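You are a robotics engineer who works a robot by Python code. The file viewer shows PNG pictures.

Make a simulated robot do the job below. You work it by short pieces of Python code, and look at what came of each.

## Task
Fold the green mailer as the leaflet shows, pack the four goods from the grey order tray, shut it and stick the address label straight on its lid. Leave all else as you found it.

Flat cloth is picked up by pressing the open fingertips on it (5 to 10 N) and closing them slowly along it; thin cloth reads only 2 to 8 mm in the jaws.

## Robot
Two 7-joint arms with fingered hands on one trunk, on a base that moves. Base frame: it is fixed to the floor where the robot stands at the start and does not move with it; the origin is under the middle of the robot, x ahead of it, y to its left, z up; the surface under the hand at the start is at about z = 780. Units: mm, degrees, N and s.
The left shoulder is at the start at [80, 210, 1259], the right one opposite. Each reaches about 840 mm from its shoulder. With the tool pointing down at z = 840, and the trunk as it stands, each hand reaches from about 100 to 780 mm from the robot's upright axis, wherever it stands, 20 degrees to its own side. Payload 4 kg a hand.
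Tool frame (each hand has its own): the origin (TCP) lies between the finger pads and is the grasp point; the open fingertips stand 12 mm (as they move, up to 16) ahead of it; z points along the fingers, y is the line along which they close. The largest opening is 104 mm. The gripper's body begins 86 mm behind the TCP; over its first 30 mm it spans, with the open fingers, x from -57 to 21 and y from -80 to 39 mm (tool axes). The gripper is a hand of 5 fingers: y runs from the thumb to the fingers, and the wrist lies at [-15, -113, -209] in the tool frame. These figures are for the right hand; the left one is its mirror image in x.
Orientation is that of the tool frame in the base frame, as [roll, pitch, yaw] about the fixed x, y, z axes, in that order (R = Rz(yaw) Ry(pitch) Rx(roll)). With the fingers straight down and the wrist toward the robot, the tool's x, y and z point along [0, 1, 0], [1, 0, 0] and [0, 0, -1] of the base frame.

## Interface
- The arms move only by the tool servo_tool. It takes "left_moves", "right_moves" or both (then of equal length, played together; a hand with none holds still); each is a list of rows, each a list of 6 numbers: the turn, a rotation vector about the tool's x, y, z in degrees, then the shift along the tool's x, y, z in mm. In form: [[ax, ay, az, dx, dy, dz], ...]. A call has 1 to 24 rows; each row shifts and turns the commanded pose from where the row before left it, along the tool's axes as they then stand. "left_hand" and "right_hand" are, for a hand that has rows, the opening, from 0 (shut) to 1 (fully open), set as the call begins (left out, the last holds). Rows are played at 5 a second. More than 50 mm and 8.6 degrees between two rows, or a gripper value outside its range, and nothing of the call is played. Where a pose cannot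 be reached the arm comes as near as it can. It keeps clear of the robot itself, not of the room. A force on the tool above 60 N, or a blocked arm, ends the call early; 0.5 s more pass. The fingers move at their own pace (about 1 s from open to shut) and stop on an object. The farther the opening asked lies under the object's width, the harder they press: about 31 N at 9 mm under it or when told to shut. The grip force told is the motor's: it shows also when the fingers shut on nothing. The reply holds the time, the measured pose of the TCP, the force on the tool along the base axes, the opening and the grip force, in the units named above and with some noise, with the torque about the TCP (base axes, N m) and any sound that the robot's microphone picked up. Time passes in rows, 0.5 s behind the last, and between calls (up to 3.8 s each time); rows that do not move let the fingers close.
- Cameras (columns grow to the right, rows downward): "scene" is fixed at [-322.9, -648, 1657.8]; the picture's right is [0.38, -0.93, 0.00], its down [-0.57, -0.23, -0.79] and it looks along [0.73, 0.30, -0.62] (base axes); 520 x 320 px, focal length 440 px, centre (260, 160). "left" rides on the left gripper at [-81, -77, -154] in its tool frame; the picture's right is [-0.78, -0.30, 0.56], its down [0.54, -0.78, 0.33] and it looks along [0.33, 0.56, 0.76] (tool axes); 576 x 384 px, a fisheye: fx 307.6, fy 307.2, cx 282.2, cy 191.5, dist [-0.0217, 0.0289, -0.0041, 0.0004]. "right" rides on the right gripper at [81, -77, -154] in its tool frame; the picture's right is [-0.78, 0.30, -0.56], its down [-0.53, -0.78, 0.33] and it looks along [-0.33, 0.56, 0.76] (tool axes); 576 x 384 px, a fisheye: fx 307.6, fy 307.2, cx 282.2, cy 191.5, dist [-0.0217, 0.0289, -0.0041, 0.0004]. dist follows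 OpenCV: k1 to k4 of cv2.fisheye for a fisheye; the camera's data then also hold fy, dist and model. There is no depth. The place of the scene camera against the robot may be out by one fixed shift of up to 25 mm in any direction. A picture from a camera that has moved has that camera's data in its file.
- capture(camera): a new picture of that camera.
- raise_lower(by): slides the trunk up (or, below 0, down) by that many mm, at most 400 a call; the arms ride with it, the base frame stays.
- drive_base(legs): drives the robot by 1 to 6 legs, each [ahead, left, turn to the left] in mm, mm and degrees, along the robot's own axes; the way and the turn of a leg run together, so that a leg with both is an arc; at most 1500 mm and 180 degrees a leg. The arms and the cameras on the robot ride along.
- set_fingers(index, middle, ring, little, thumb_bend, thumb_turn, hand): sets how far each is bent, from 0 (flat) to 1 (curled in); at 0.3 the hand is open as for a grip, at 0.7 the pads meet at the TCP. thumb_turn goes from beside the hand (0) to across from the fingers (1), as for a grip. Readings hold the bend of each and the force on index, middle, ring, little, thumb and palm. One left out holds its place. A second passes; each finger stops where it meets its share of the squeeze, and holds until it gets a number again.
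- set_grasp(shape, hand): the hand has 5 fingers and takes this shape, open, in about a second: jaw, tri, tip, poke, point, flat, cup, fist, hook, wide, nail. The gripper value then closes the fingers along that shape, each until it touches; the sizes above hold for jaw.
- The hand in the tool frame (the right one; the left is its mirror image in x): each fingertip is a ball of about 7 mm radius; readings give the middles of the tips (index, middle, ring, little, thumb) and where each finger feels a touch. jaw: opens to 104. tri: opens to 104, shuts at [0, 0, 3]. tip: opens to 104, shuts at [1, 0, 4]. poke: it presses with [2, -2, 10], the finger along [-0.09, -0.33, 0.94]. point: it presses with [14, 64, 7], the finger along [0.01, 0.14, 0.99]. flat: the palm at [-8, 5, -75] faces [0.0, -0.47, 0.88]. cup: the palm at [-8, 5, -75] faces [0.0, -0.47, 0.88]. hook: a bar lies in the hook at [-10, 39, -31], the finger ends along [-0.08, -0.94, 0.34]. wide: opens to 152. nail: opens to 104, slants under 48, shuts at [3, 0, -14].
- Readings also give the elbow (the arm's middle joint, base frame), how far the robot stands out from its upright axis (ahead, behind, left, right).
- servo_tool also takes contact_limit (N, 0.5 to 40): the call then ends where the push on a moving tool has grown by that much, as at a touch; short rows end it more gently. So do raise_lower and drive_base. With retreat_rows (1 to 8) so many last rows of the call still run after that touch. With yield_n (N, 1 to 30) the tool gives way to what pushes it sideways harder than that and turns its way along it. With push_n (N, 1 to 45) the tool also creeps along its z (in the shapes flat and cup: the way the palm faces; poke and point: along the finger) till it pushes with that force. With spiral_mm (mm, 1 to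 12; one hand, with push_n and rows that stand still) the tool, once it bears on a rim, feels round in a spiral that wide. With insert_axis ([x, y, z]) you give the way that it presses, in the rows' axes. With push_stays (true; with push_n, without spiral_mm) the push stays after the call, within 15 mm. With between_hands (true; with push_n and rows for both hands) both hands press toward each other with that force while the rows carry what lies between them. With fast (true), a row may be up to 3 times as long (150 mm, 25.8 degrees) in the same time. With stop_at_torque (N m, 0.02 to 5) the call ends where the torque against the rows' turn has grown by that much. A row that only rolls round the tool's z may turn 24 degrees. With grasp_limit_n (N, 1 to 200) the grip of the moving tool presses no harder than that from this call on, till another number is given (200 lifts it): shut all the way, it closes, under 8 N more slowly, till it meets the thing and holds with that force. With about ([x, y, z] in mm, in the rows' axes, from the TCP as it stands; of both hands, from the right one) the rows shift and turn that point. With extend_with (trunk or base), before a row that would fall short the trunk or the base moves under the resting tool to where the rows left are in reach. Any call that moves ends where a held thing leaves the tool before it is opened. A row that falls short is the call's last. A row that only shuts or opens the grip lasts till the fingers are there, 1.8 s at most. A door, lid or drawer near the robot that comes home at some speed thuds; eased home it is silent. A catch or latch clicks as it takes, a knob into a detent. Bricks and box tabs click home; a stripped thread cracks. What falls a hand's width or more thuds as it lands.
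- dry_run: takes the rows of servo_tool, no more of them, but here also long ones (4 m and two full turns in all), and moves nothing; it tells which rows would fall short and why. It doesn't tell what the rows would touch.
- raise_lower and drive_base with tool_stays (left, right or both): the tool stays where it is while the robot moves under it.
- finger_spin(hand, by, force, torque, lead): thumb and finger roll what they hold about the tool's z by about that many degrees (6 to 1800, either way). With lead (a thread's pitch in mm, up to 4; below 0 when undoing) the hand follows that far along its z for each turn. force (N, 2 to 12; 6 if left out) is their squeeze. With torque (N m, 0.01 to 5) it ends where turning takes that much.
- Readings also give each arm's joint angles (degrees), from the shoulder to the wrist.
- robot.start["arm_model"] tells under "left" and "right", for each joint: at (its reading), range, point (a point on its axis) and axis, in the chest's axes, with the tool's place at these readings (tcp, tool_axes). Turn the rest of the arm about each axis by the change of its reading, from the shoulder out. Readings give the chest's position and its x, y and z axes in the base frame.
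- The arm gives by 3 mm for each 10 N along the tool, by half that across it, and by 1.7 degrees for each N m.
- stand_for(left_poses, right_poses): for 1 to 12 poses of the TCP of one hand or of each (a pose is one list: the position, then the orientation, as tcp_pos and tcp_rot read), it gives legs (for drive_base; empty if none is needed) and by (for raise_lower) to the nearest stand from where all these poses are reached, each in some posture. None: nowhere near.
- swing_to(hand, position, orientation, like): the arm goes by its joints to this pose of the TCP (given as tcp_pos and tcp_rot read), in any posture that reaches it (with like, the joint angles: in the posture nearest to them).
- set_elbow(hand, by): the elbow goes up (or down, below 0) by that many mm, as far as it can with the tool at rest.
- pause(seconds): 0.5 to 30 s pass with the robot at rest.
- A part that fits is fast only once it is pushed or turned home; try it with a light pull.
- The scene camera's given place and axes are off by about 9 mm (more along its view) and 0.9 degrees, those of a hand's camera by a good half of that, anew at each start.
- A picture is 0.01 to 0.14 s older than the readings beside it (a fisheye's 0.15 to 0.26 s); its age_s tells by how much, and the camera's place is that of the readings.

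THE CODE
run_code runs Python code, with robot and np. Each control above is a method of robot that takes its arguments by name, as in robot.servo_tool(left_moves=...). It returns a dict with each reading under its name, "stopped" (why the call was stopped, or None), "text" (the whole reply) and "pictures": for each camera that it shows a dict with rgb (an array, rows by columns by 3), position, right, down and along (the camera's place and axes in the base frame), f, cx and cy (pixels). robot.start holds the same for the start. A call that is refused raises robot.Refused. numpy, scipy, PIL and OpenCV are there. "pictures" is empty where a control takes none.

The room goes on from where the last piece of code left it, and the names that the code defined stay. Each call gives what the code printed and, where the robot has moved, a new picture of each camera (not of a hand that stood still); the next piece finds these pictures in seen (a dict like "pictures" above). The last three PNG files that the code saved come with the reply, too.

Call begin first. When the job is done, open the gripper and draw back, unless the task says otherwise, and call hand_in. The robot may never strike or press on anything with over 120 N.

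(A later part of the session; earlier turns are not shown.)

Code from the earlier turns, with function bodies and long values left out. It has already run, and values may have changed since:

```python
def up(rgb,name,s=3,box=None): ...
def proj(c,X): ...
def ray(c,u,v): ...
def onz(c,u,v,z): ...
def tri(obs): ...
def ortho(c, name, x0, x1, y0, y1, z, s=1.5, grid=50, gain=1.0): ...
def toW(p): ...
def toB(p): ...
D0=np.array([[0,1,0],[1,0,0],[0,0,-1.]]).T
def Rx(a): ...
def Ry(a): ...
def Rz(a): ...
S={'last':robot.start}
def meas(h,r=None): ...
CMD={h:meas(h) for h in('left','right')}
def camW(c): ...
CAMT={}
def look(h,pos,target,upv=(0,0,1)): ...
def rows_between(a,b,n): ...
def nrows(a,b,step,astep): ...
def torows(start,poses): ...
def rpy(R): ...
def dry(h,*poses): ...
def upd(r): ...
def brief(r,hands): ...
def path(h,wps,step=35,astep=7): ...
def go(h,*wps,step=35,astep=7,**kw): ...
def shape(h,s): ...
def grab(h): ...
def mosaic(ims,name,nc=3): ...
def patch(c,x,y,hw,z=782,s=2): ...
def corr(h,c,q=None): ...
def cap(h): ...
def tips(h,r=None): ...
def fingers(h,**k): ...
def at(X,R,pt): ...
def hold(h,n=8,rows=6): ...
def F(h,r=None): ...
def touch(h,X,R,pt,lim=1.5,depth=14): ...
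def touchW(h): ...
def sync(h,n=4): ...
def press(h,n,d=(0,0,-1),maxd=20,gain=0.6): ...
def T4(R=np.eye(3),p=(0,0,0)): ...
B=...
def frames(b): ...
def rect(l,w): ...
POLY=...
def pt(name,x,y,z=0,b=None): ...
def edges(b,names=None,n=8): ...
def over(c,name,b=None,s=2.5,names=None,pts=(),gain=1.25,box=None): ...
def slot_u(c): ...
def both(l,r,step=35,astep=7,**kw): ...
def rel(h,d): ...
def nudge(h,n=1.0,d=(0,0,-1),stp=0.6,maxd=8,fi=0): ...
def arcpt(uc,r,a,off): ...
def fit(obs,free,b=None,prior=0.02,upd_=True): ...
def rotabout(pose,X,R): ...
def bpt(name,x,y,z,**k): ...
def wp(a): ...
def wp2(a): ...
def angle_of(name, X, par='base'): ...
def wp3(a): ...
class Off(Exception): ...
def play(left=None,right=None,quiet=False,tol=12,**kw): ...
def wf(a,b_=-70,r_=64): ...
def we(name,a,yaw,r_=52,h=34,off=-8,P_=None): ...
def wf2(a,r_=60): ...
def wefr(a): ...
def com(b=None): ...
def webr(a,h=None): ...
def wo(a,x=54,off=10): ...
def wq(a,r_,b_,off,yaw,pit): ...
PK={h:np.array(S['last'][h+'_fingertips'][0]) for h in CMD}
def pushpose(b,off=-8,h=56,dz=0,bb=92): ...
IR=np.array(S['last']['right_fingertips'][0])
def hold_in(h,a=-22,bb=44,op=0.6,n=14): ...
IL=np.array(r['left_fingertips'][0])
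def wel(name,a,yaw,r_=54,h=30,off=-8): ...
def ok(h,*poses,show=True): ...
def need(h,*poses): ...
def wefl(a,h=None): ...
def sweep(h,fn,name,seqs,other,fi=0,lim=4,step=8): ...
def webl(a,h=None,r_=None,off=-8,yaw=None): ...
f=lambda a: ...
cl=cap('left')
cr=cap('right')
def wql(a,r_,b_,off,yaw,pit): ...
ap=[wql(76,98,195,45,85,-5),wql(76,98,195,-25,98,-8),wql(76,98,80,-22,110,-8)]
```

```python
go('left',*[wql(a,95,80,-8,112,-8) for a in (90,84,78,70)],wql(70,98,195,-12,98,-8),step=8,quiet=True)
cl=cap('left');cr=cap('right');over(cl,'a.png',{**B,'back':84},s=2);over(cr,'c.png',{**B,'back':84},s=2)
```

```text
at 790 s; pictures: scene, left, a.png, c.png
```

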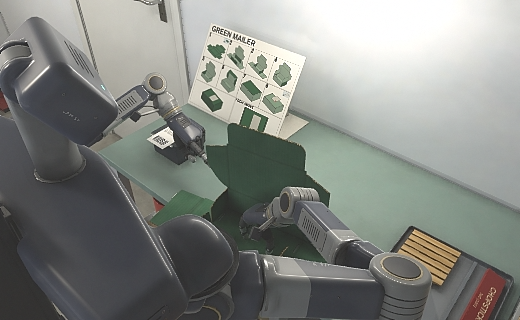

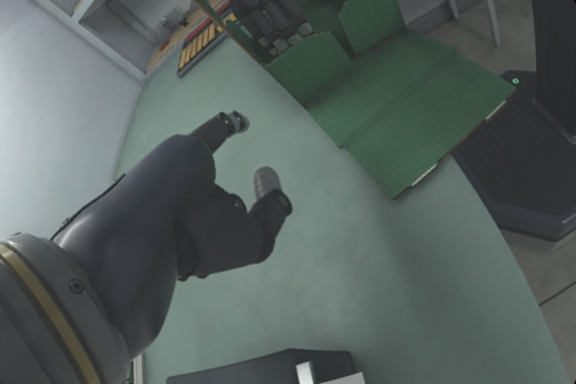

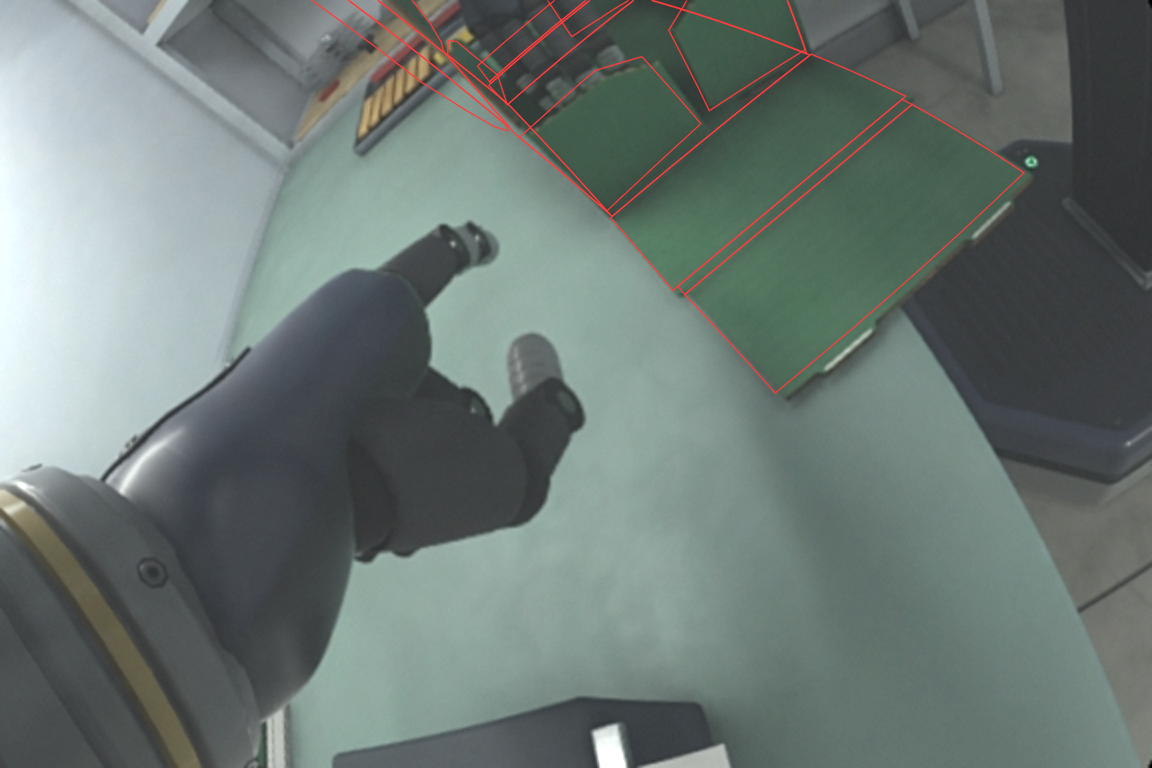

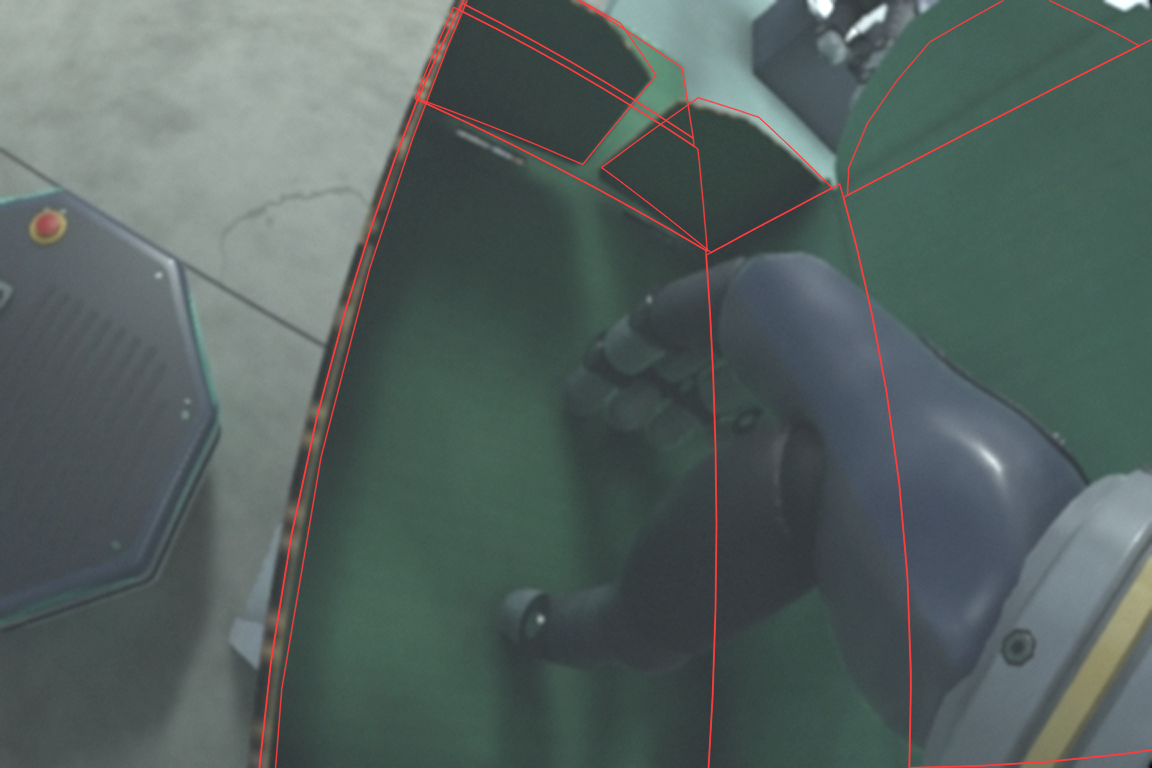

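```python
B.update(back=87,lid=2)
go('left',wql(70,110,215,30,85,0),((380,110,900),Rz(-60)@D0),quiet=True)
go('right',rel('right',(0,0,22)),step=8,quiet=True);sync('right',3)
R=Rz(B['yaw']+88)@D0;X=pt('base',-14,-47)
go('right',(X+[0,0,22],R),step=6,astep=3,right_hand=0.5,quiet=True);go('right',(X+[0,0,5],R),step=2,contact_limit=3,quiet=True);hold('right',16,10);print(touchW('right'))
def ws(a,r_=132,off=-9,y=42): return at(bpt('sl',r_,y,off,sl=a),Rz(B['yaw']-np.interp(a,[20,80],[72,88]))@Ry(np.interp(a,[20,90],[-15,0]))@D0,IL)
v1=ws(0,185,60,52);v2=ws(0,185,-22,52);p0=ws(0,138,-22,52)
print(v2[0],p0[0])
need('left',v1,v2,p0,*[ws(a) for a in (10,30,60,90,105)])
```

```text
t=798 stop=stopped in row 7 (right hand): the force on the tool changed by as much as was asked; the commanded pose now lies on the row's line, as far along as the tool got
  right: p=[ 423.9 -255.1  794.6] err=[2.1 1.1 7.6] F=[-1.5 -0.3  0.6] w=52.3 ff=[0.0, 0.0, 0.0, 0.0, 0.0, 0.1]
  > right joints allow a turn about the tool's z of: [30.0, -150.0]
  > stopped in row 7 (right hand): the force on the tool changed by as much as was asked; the commanded pose now lies on the row's line, as far along as the tool got
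t=800 stop=None
  right: p=[ 422.3 -255.2  795.1] err=[-1.7 -0.1  0.5] F=[-0.8 -1.4 15.3] w=51.7 ff=[5.4, 2.2, 0.0, 0.0, 7.8, 0.0]
  > right joints allow a turn about the tool's z of: [180.0, -150.0]
[[406.3, -222.4, 783.1], [425.3, -221.5, 783.0], None, None, [424.8, -293.1, 782.9]]
[283.8 159.1 714.6] [293.  113.  714.6]
left hand would fall short: row 1, 2, 3, 4, 5, 6 (row 1: joint 1, 6 at its end (1 is at the shoulder); short by 61.0 mm and 6.0 degrees; another posture of the arm reaches the last pose; with extend_with the robot looks for a place from which the rows are in reach)
Traceback (most recent call last):
  File "code94", line 10, in <module>
    need('left',v1,v2,p0,*[ws(a) for a in (10,30,60,90,105)])
    ~~~~^^^^^^^^^^^^^^^^^^^^^^^^^^^^^^^^^^^^^^^^^^^^^^^^^^^^^
  File "code85", line 7, in need
    if not ok(h,*poses): raise Off('not reachable')
                         ^^^^^^^^^^^^^^^^^^^^^^^^^^
Off: not reachable
at 800 s; pictures: scene, right, left
```

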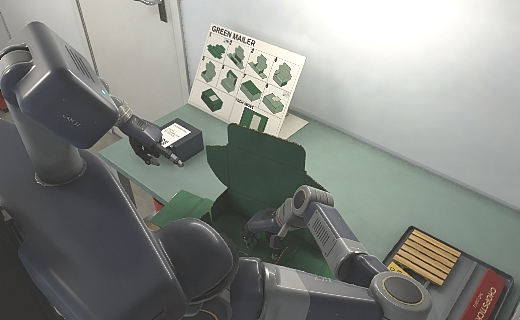

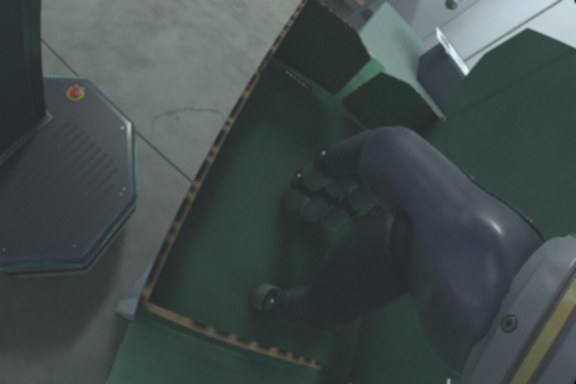

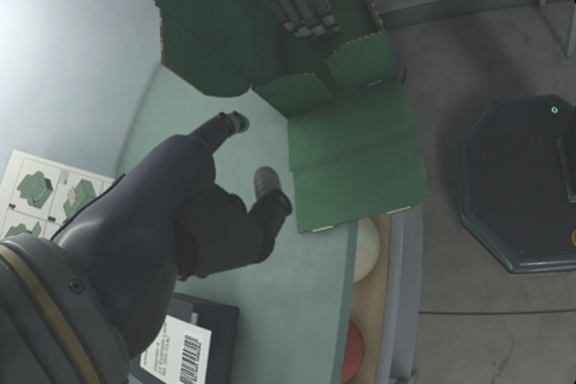

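```python
go('right',rel('right',(0,0,22)),step=8,quiet=True)
r=upd(robot.drive_base(legs=[[-120,0,0]],tool_stays='both'));print(r['stopped'],r['robot x, y, heading'],r['left_joint angles'],toW(r['left_elbow']),r['right_joint angles'],toW(r['right_elbow']))
print(sync('right',3),sync('left',3))
go('right',(X+[0,0,22],R),step=6,astep=3,quiet=True);go('right',(X+[0,0,5],R),step=2,contact_limit=3,quiet=True);hold('right',16,10);print(touchW('right'))
need('left',v1,v2,p0,*[ws(a) for a in (10,30,60,90,105)])
```

```text
None [-143.6, -152.2, -19.7] [69.6, 65.0, -63.4, 91.2, 90.5, -89.0, -44.6] [ 76.1 279.7 978.9] [31.1, 78.7, -93.5, 69.5, 115.3, -66.5, -69.6] [ 235.7 -571.9 1052.8]
[ 2.4  0.3 -6.6] [ 0.9 -0.2 -0.1]
t=810 stop=stopped in row 7 (right hand): the force on the tool changed by as much as was asked; the commanded pose now lies on the row's line, as far along as the tool got
  right: p=[ 421.9 -256.3  796.3] err=[ 0.1 -0.1  9.3] F=[-0.2 -0.3 -0.1] w=51.7 ff=[0.0, 0.0, 0.0, 0.0, 0.1, 0.0]
  > right joints allow a turn about the tool's z of: [40.0, -110.0]
  > stopped in row 7 (right hand): the force on the tool changed by as much as was asked; the commanded pose now lies on the row's line, as far along as the tool got
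t=812 stop=None
  right: p=[ 421.3 -255.   795.3] err=[-0.6  1.4 -1. ] F=[ 0.6 -0.8 16.6] w=53.3 ff=[0.4, 4.9, 0.1, 0.1, 11.2, 0.0]
  > right joints allow a turn about the tool's z of: [40.0, -110.0]
[None, [423.4, -221.5, 783.4], None, None, [424.2, -293.9, 783.5]]
every row is in reach
at 812 s; pictures: scene
```

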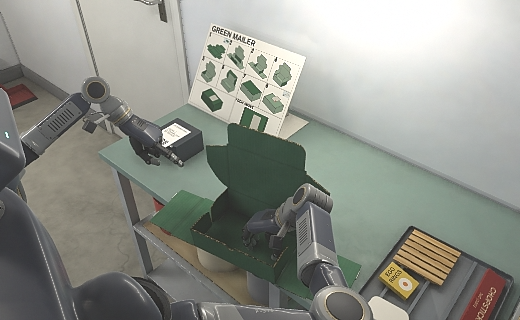

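```python
go('left',v1,step=20,quiet=True)
go('left',v2,p0,step=10,contact_limit=3)
sweep('left',ws,'sl',((0,5,10,15,20),range(25,51,5),range(55,76,5)),'right',lim=4)
cl=cap('left');cr=cap('right');over(cl,'a.png',{**B,'sl':65,'il':20},s=2);over(cr,'c.png',{**B,'sl':65,'il':20},s=2)
```

```text
t=820 stop=None
  left: p=[292.9 112.6 715.7] err=[-0.1 -0.4  1.1] F=[1.  0.7 0. ] w=48.1 ff=[0.2, 0.0, 0.1, 0.0, 0.1, 0.0]
  > left joints allow a turn about the tool's z of: [130.0, -150.0]
20 [1.0, 0.0, 0.0, 0.1, 0.0, 0.0] [(24.0, 131.1, 41.9)] [ 0.1  0.1 -0.1] [ 0.  -0.6 15.2]
50 [0.8, 0.0, 0.0, 0.1, 0.1, 0.0] [(52.1, 130.7, 55.3)] [-0.6  0.4 -0.2] [ 0.1  0.1 14.5]
75 [0.8, 0.0, 0.1, 0.0, 0.1, 0.0] [(76.7, 138.0, 45.0)] [0.4 1.  0.4] [-1.1  0.  16.3]
at 831 s; pictures: scene, left, a.png, c.png
```

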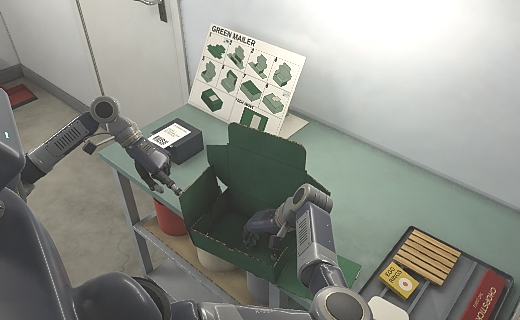

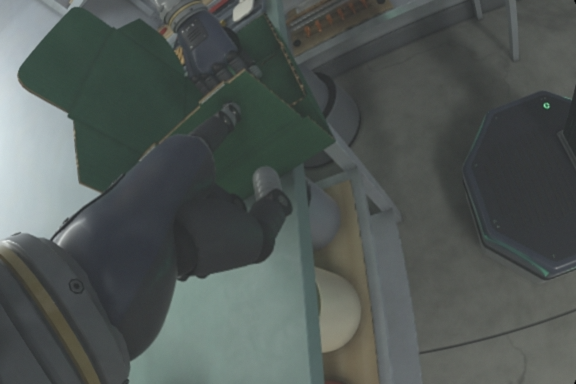

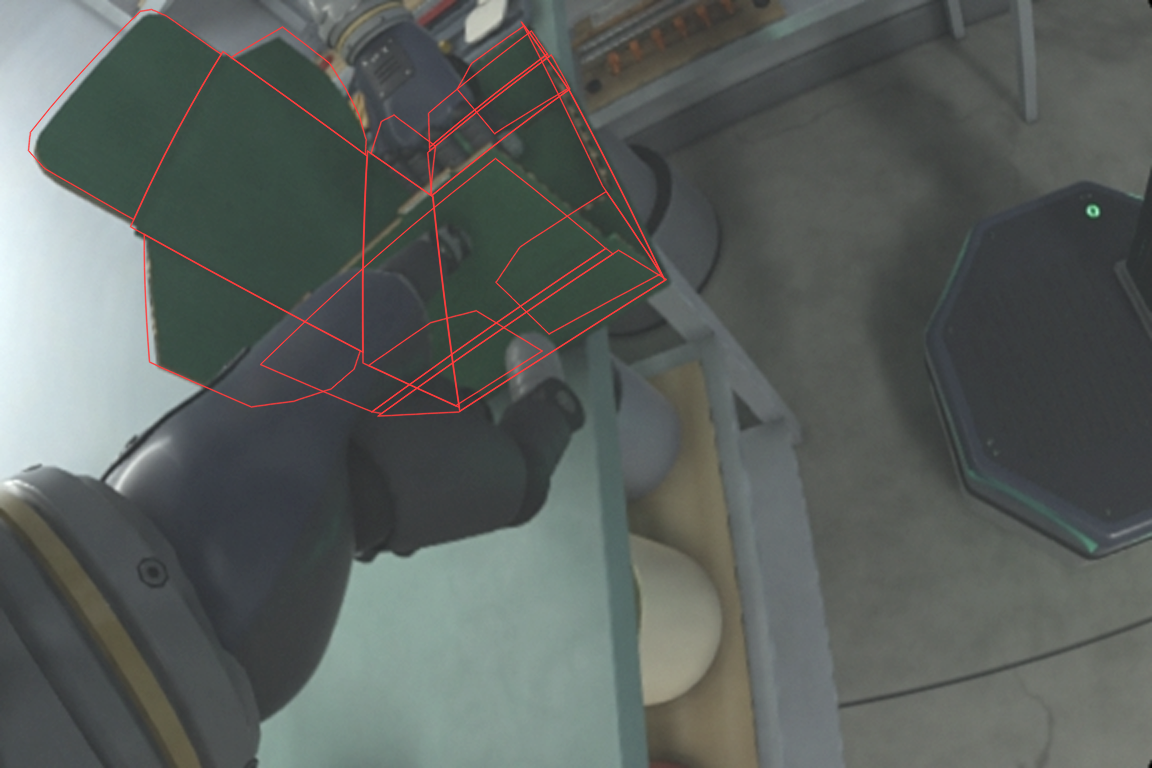

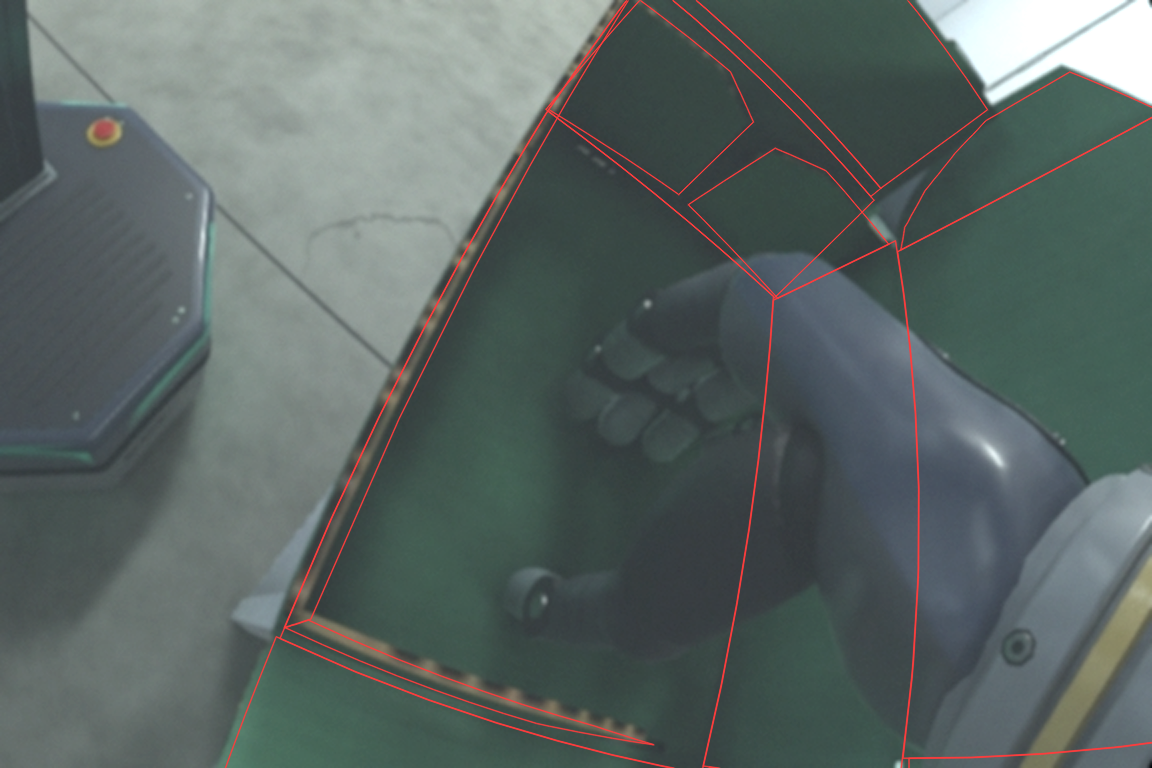

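```python
def wi(f,d=54,off=-9,y=30): return at(bpt('il',d,y,off,sl=90,il=f),Rz(B['yaw']-88)@Ry(np.interp(f,[20,95],[0,28]))@D0,IL)
need('left',ws(85),wi(10),wi(50),wi(95))
go('left',ws(80),ws(86,y=36),wi(5),step=6,quiet=True)
for seq in ((10,20,30),(40,50,60),(70,80,90)):
    go('left',*[wi(f) for f in seq],step=6,astep=4,quiet=True);r=upd(robot.pause(seconds=0.6))
    print(seq[-1],r['left_finger forces'],touchW('left'),F('left'),F('right'))
    if max(r['left_finger forces'])>6: break
cl=cap('left');cr=cap('right');over(cl,'a.png',{**B,'sl':90,'il':seq[-1]},s=2);over(cr,'c.png',{**B,'sl':90,'il':seq[-1]},s=2)
```

```text
every row is in reach
30 [2.6, 0.0, 0.0, 0.0, 0.0, 0.1] [[384.4, -135.2, 926.5], None, None, None, None] [1.6 1.5 0.4] [-0.8 -0.6 16.3]
60 [1.8, 0.0, 0.0, 0.1, 0.0, 0.0] [[387.9, -146.3, 896.0], None, None, None, None] [-0.6  1.5  1. ] [ 0.3 -0.1 14.9]
90 [1.3, 0.0, 0.0, 0.1, 0.0, 0.0] [[385.2, -159.6, 868.5], None, None, None, None] [-0.2  0.6  1.6] [ 0.3  0.5 17.8]
at 840 s; pictures: scene, left, a.png, c.png
```

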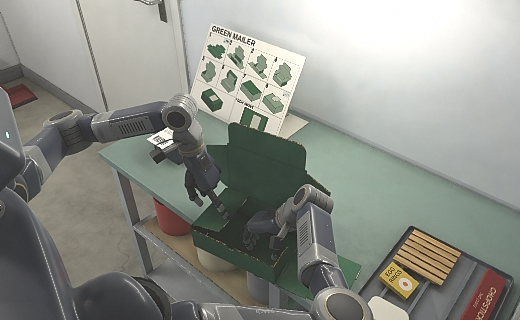

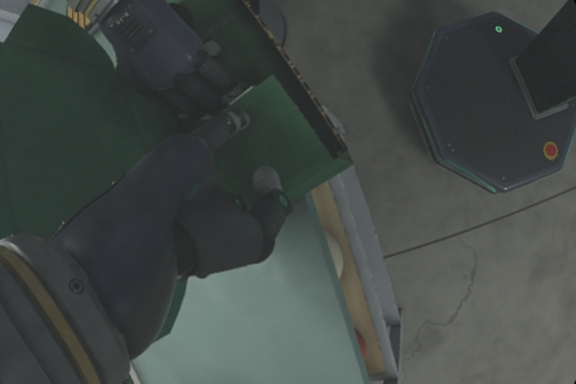

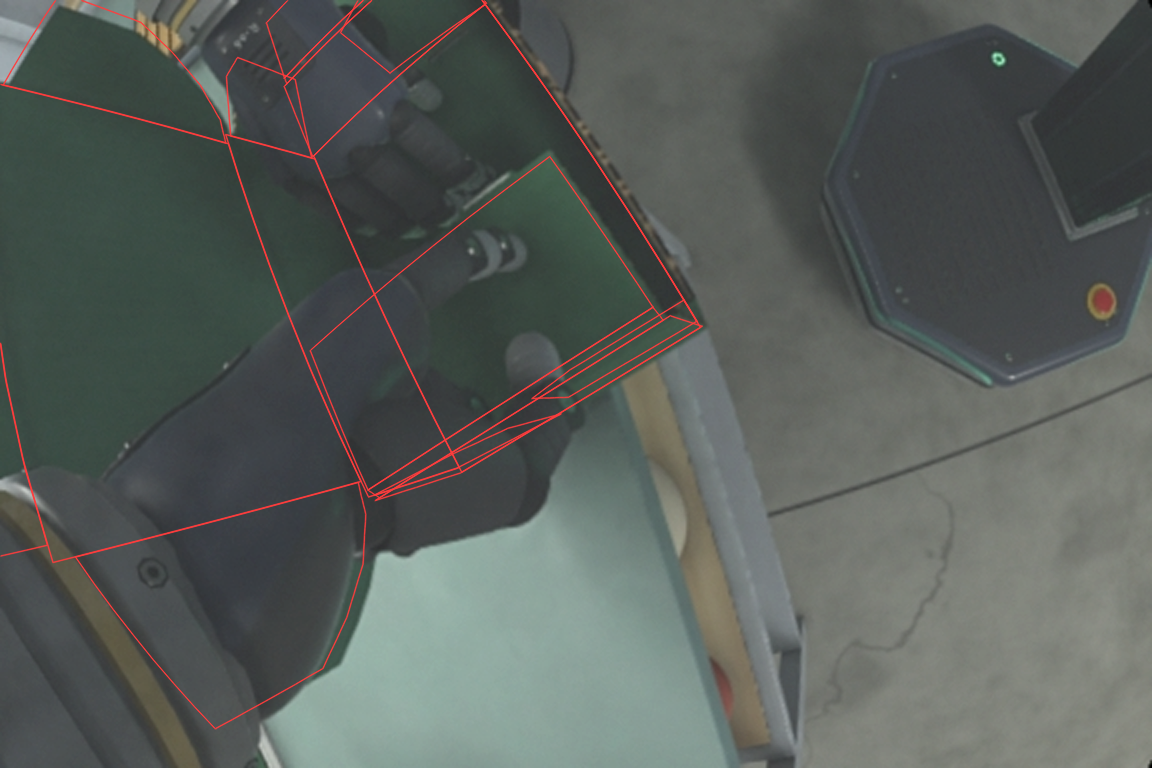

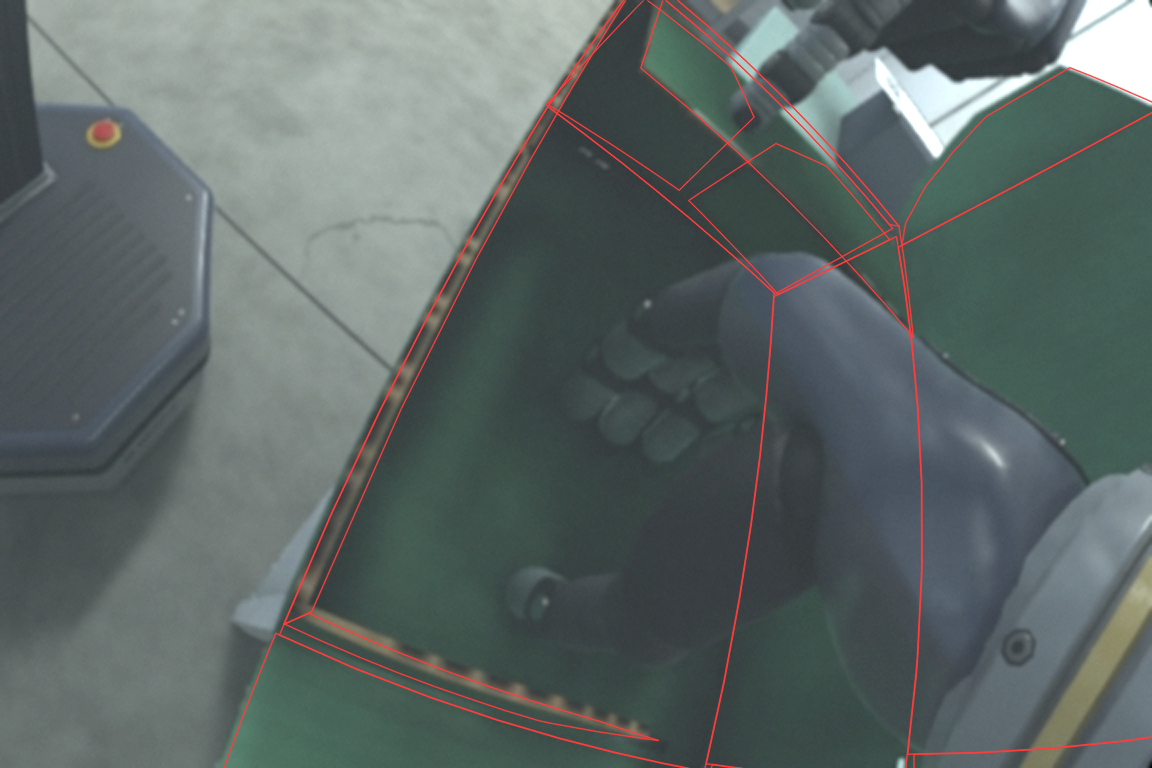

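```python
go('left',*[wi(f) for f in (75,60,45,30,15,0)],ws(80),ws(70),ws(60,150),step=10,astep=5,quiet=True)
go('left',rel('left',(-10,50,40)),quiet=True)
shape('left','jaw')
JT={}
for op in (1.0,0.8,0.6,0.45,0.3,0.2,0.1):
    r=play(left=[CMD['left']]*5,left_hand=op,quiet=True);JT[op]=np.array(r['left_fingertips']);print(op,r['left_gripper_width'],JT[op][[0,1,2,3,4]].tolist())
play(left=[CMD['left']]*5,left_hand=0.7,quiet=True)
cl=cap('left');cr=cap('right');over(cl,'a.png',{**B,'sl':58,'il':30},s=2);over(cr,'c.png',{**B,'sl':58,'il':30},s=2)
```

```text
1.0 94.2 [[-6.7, 59.1, 2.2], [11.0, 59.2, 4.1], [27.9, 59.9, 0.2], [43.8, 57.2, -18.9], [0.3, -59.6, 0.7]]
0.8 82.2 [[-5.9, 47.2, 4.3], [11.0, 48.6, 3.7], [27.7, 49.7, -0.2], [43.0, 49.9, -15.0], [0.3, -48.9, 3.2]]
0.6 61.6 [[-5.8, 38.5, 3.7], [11.4, 38.0, 4.0], [27.7, 38.8, 0.4], [41.1, 40.7, -13.1], [1.0, -39.9, 2.8]]
0.45 46.5 [[-6.6, 30.0, 4.0], [10.9, 31.0, 4.2], [27.9, 30.7, 0.2], [41.1, 33.2, -12.4], [0.4, -31.6, 2.7]]
0.3 27.9 [[-7.0, 22.0, 3.8], [11.1, 22.0, 4.0], [28.5, 23.0, 1.2], [43.1, 25.4, -11.1], [0.1, -23.4, 2.9]]
0.2 19.4 [[-6.5, 18.2, 3.7], [11.3, 17.3, 3.9], [28.6, 18.0, 0.2], [42.8, 19.6, -11.6], [-0.1, -18.0, 2.9]]
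0.1 10.6 [[-5.9, 12.9, 3.9], [10.8, 12.5, 3.5], [28.0, 11.5, 0.4], [43.0, 15.2, -11.9], [0.3, -12.8, 3.3]]
at 861 s; pictures: scene, left, a.png, c.png
```

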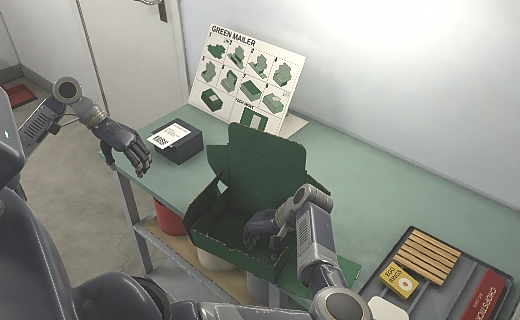

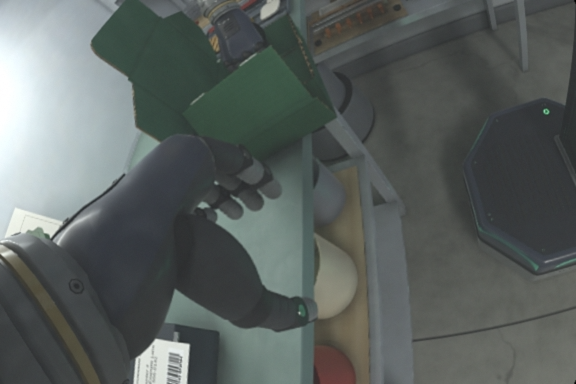

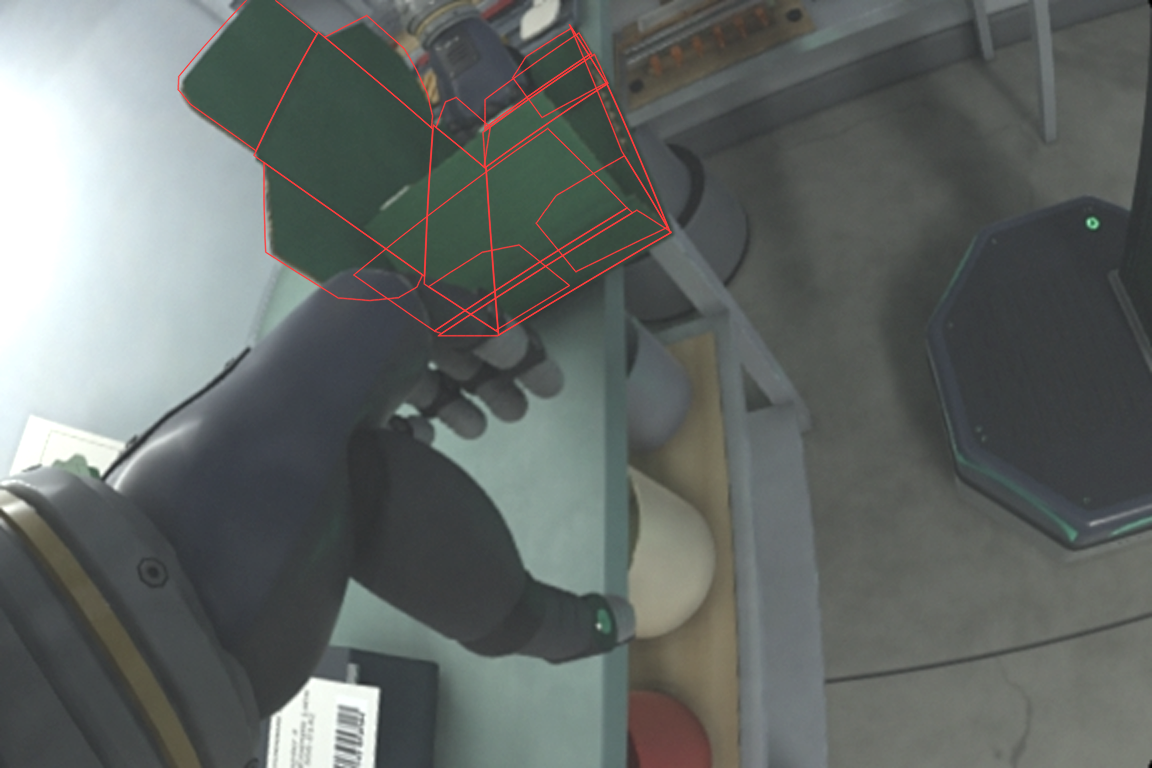

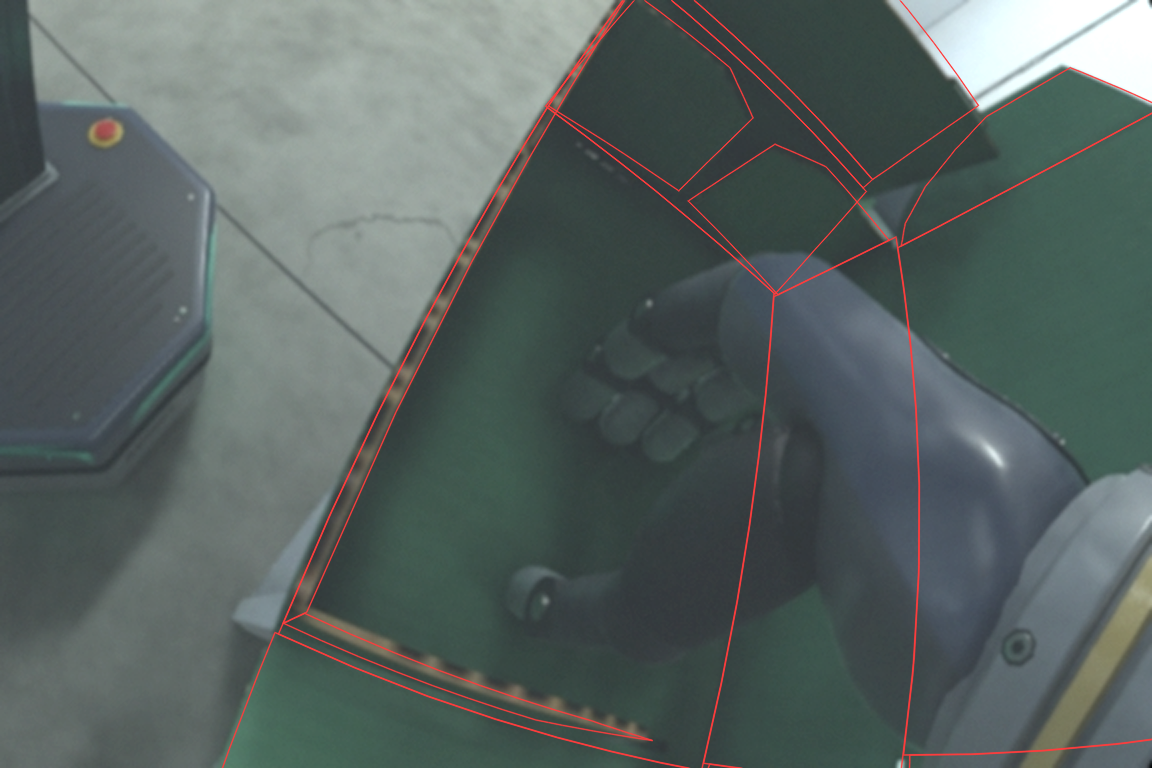

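```python
print(POLY); print(PK, IL, IR); print(CAMT)
B['sl']=58;B['il']=50
cl=cap('left');cr=cap('right');cs=cap('scene')
over(cl,'a.png',s=2);over(cr,'b.png',s=2);over(cs,'c.png',b=False,s=2.2)
```

```text
{'base': array([[ -76. , -117.5],
       [  76. , -117.5],
       [  76. ,  117.5],
       [ -76. ,  117.5]]), 'front': array([[   0. , -114.5],
       [  76. , -114.5],
       [  76. ,  114.5],
       [   0. ,  114.5]]), 'back': array([[   0. , -114.5],
       [  76. , -114.5],
       [  76. ,  114.5],
       [   0. ,  114.5]]), 'lid': array([[   0. , -106.5],
       [ 149. , -106.5],
       [ 149. ,  106.5],
       [   0. ,  106.5]]), 'tuck': array([[   0., -101.],
       [  52., -101.],
       [  64.,  -96.],
       [  69.,  -84.],
       [  69.,   84.],
       [  64.,   96.],
       [  52.,  101.],
       [   0.,  101.]]), 'wl': array([[   0.,   -2.],
       [  15.,   -6.],
       [  35.,  -21.],
       [  52.,  -43.],
       [  65.,  -66.],
       [  65., -119.],
       [   0., -141.]]), 'wr': array([[  0.,   2.],
       [ 15.,   6.],
       [ 35.,  21.],
       [ 52.,  43.],
       [ 65.,  66.],
       [ 65., 119.],
       [  0., 141.]]), 'ebl': array([[  0.,  -3.],
       [ 72.,  -3.],
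       [ 72., -57.],
       [ 50., -69.],
       [  0., -72.]]), 'ebr': array([[ 0.,  3.],
       [72.,  3.],
       [72., 57.],
       [50., 69.],
       [ 0., 72.]]), 'efr': array([[  0.,  -3.],
       [ 72.,  -3.],
       [ 72., -57.],
       [ 50., -69.],
       [  0., -72.]]), 'efl': array([[ 0.,  3.],
       [72.,  3.],
       [72., 57.],
       [50., 69.],
       [ 0., 72.]]), 'sl': array([[  0., -77.],
       [ 76., -77.],
       [ 76.,  77.],
       [  0.,  77.]]), 'sr': array([[  0., -77.],
       [ 76., -77.],
       [ 76.,  77.],
       [  0.,  77.]]), 'pl': array([[  0., -74.],
       [  7., -74.],
       [  7.,  74.],
       [  0.,  74.]]), 'pr': array([[  0., -74.],
       [  7., -74.],
       [  7.,  74.],
       [  0.,  74.]]), 'il': array([[  0., -74.],
       [ 71., -71.],
       [ 71.,  71.],
       [  0.,  74.]]), 'ir': array([[  0., -74.],
       [ 71., -71.],
       [ 71.,  71.],
       [  0.,  74.]])}
{'left': array([-2.3,  0.8,  3.5]), 'right': array([ 2.3, -0.1,  3.1])} [-10.9  94.5 -21.7] [ 10.8  93.9 -20.5]
{'left': (array([ -80.7,  -77. , -154.5]), array([[-0.8,  0.5,  0.3],
       [-0.3, -0.8,  0.6],
       [ 0.6,  0.3,  0.8]])), 'right': (array([  82. ,  -77.6, -155.7]), array([[-0.8, -0.5, -0.3],
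       [ 0.3, -0.8,  0.6],
       [-0.6,  0.3,  0.8]]))}
at 861 s; pictures: a.png, b.png, c.png
```

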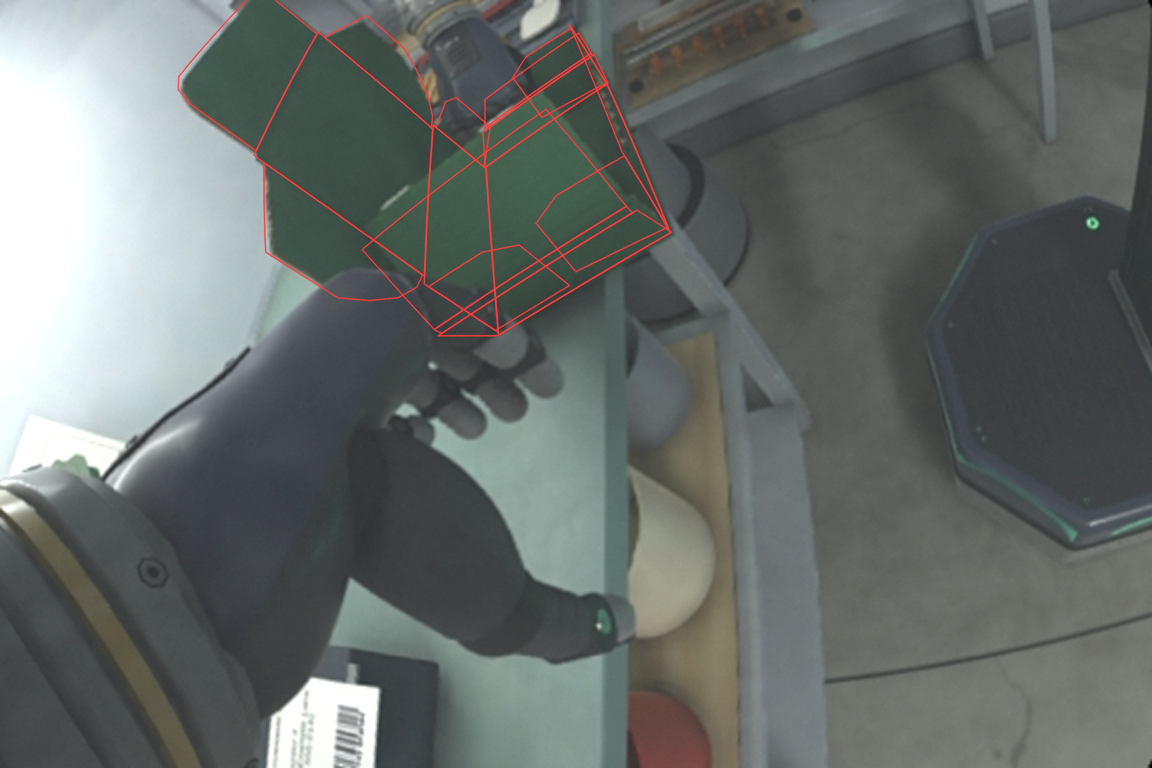

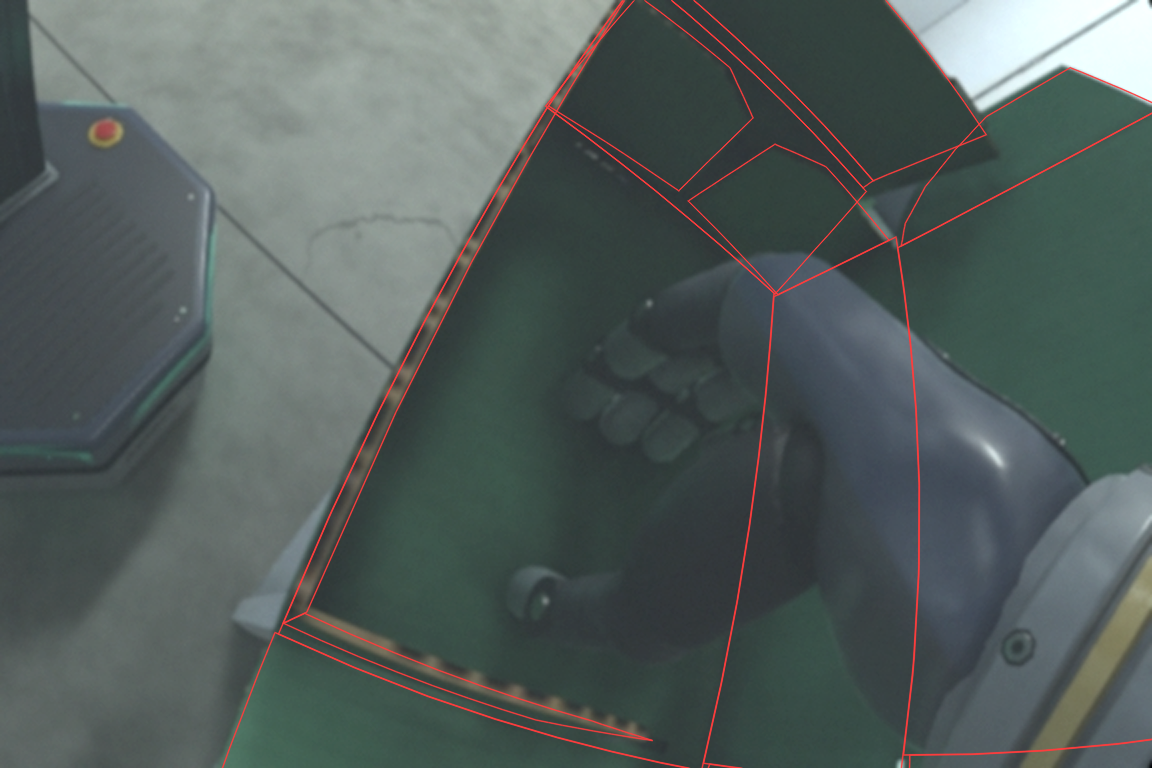

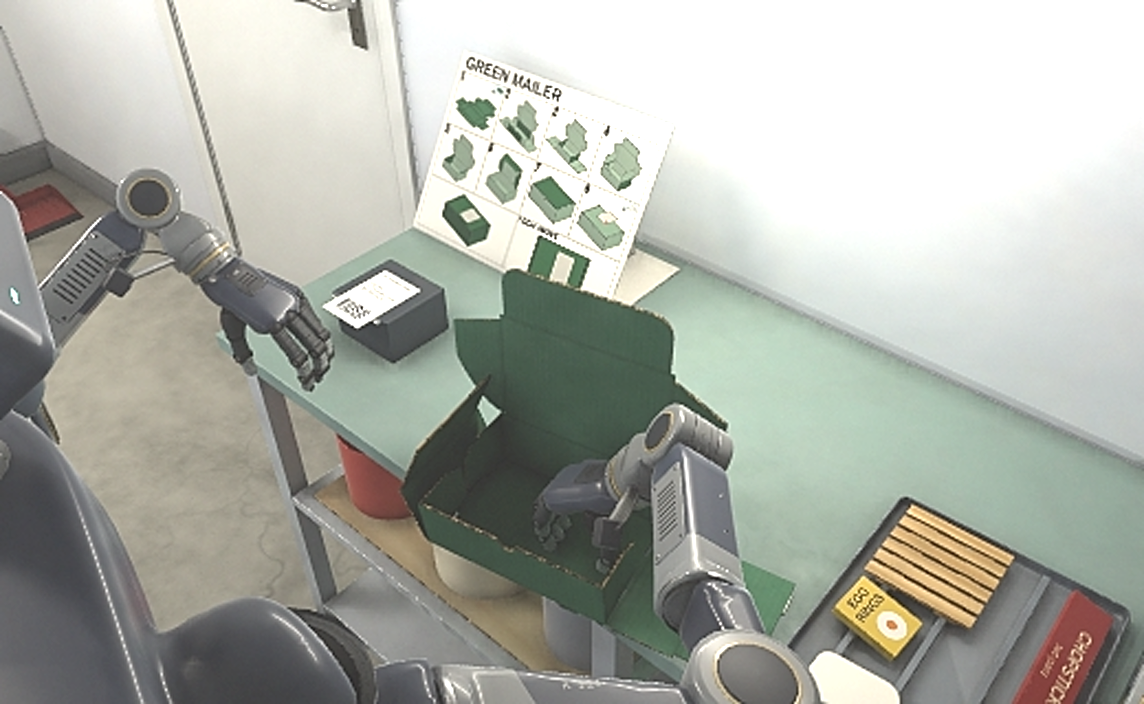

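```python
def sidepose(h,Pf,Pt=None,pitch=None,op=None,a=-15,dyaw=0):
    # Pf, Pt: (b,h) of finger tips and thumb tip in the box's cross-section, b measured outward on that side
    sg=1 if h=='left' else -1
    Pf=np.array(Pf,float)
    if Pt is None:
        Pt=Pf+(14+104*op)*np.array([np.cos(np.radians(pitch)),-np.sin(np.radians(pitch))])
    Pt=np.array(Pt,float);d=Pt-Pf;op=(np.hypot(*d)-14)/104;pitch=np.degrees(np.arctan2(-d[1],d[0]))
    M=(Pf+Pt)/2;R=Rz(B['yaw']-sg*(90-dyaw))@Ry(-pitch)@D0
    return at(pt('base',a,sg*M[0],M[1]),R,[0,0,3.5]),op,pitch
def arcf(f,d=55,off=9):
    u=lambda x:np.array([np.cos(np.radians(x)),np.sin(np.radians(x))])
    return np.array([117.5,76])+7*u(90+f/2)+d*u(90+f)+off*u(f)
def bh(h,X):
    sg=1 if h=='left' else -1
    q=np.linalg.inv(frames(B)['base'])@np.r_[X,1];return [round(float(q[0]),1),round(float(sg*q[1]),1),round(float(q[2]),1)]
def rep(h,o):
    r=upd(robot.pause(seconds=0.6));t=touchW(h)
    print(' ff',r[h+'_finger forces'],'op',r[h+'_opening'] if h+'_opening' in r else None,'touch',[bh(h,x) if x else None for x in (t or [])],'F',F(h),F(o))
print([k for k in S['last'].keys()])
p0=sidepose('left',(185,128),pitch=23,op=0.6)[0]
ps=[sidepose('left',P_,pitch=23,op=0.6)[0] for P_ in [(125,134),arcf(30),arcf(50),arcf(70),arcf(90),arcf(110)]]
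pe=[sidepose('left',arcf(f),(127,ht))[0] for f,ht in [(130,35),(150,30),(165,26),(180,21)]]
print(ok('left',p0,*ps,*pe))
print(F('right'))
```

```text
['stopped', 'text', 't', 'left_tcp_pos', 'left_tcp_rot', 'left_wrist_force', 'left_mean force', 'left_torque', 'left_gripper_width', 'left_finger_force', 'left_shape', 'left_bend', 'left_finger forces', 'left_fingertips', 'left_joint angles', 'left_elbow', 'right_tcp_pos', 'right_tcp_rot', 'right_wrist_force', 'right_mean force', 'right_still pressing with', 'right_torque', 'right_gripper_width', 'right_finger_force', 'right_shape', 'right_bend', 'right_finger forces', 'right_fingertips', 'right_touch', 'right_joint angles', 'right_elbow', "left joints allow a turn about the tool's z of", 'trunk travel left (down, up)', 'robot x, y, heading', 'stands out', 'chest position', 'chest axes', 'pictures']
every row is in reach
True
[ 0.2  0.3 16.5]
at 861 s; pictures: scene
```

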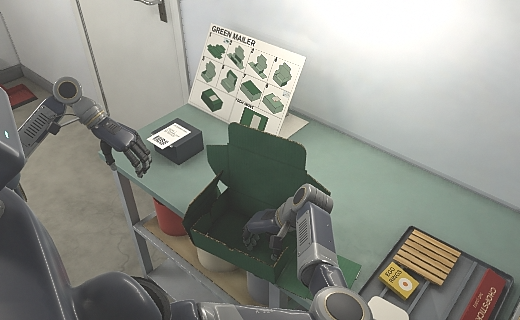

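```python
def rep(h,o):
    r=upd(robot.pause(seconds=0.6));t=touchW(h)
    print(' ff',r[h+'_finger forces'],'w',r[h+'_gripper_width'],'touch',[bh(h,x) if x else None for x in (t or [])],'F',F(h),F(o))
    return r
go('left',p0,left_hand=0.6,grasp_limit_n=8,quiet=True);print(sync('left',2))
go('left',p0,quiet=True)
print([bh('left',x) for x in tips('left')])
for p in ps[:4]:
    go('left',p,step=10,quiet=True);r=rep('left','right')
    if max(r['left_finger forces'])>7 or F('right')[2]<8: break
B['sl']=90;B['il']=70
cr=cap('right');cl=cap('left');over(cl,'a.png',s=1.6);over(cr,'b.png',s=1.6)
```

```text
[-0.  -1.   1.6]
[[-21.1, 185.2, 126.3], [-4.3, 185.1, 126.9], [13.6, 187.0, 130.2], [27.9, 191.6, 139.4], [-15.0, 256.5, 97.3]]
 ff [0.2, 0.1, 0.1, 0.0, 0.0, 0.1] w 61.6 touch [] F [ 1.2 -0.9 -0.2] [-0.5 -0.2 16.4]
 ff [0.4, 0.0, 0.0, 0.1, 0.0, 0.1] w 61.6 touch [] F [ 0.6 -0.6 -0.3] [-0.4  1.  15.5]
 ff [0.5, 0.0, 0.0, 0.0, 0.0, 0.0] w 61.6 touch [[-24.8, 72.1, 116.6], None, None, None, None] F [0.7 1.  0.4] [ 0.3  1.3 15.6]
 ff [0.0, 0.8, 0.0, 0.0, 0.0, 0.1] w 62.0 touch [None, [-7.2, 61.2, 102.2], None, None, None] F [-0.5  0.2  0.4] [ 0.4  0.  15.6]
at 871 s; pictures: scene, left, a.png, b.png
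```

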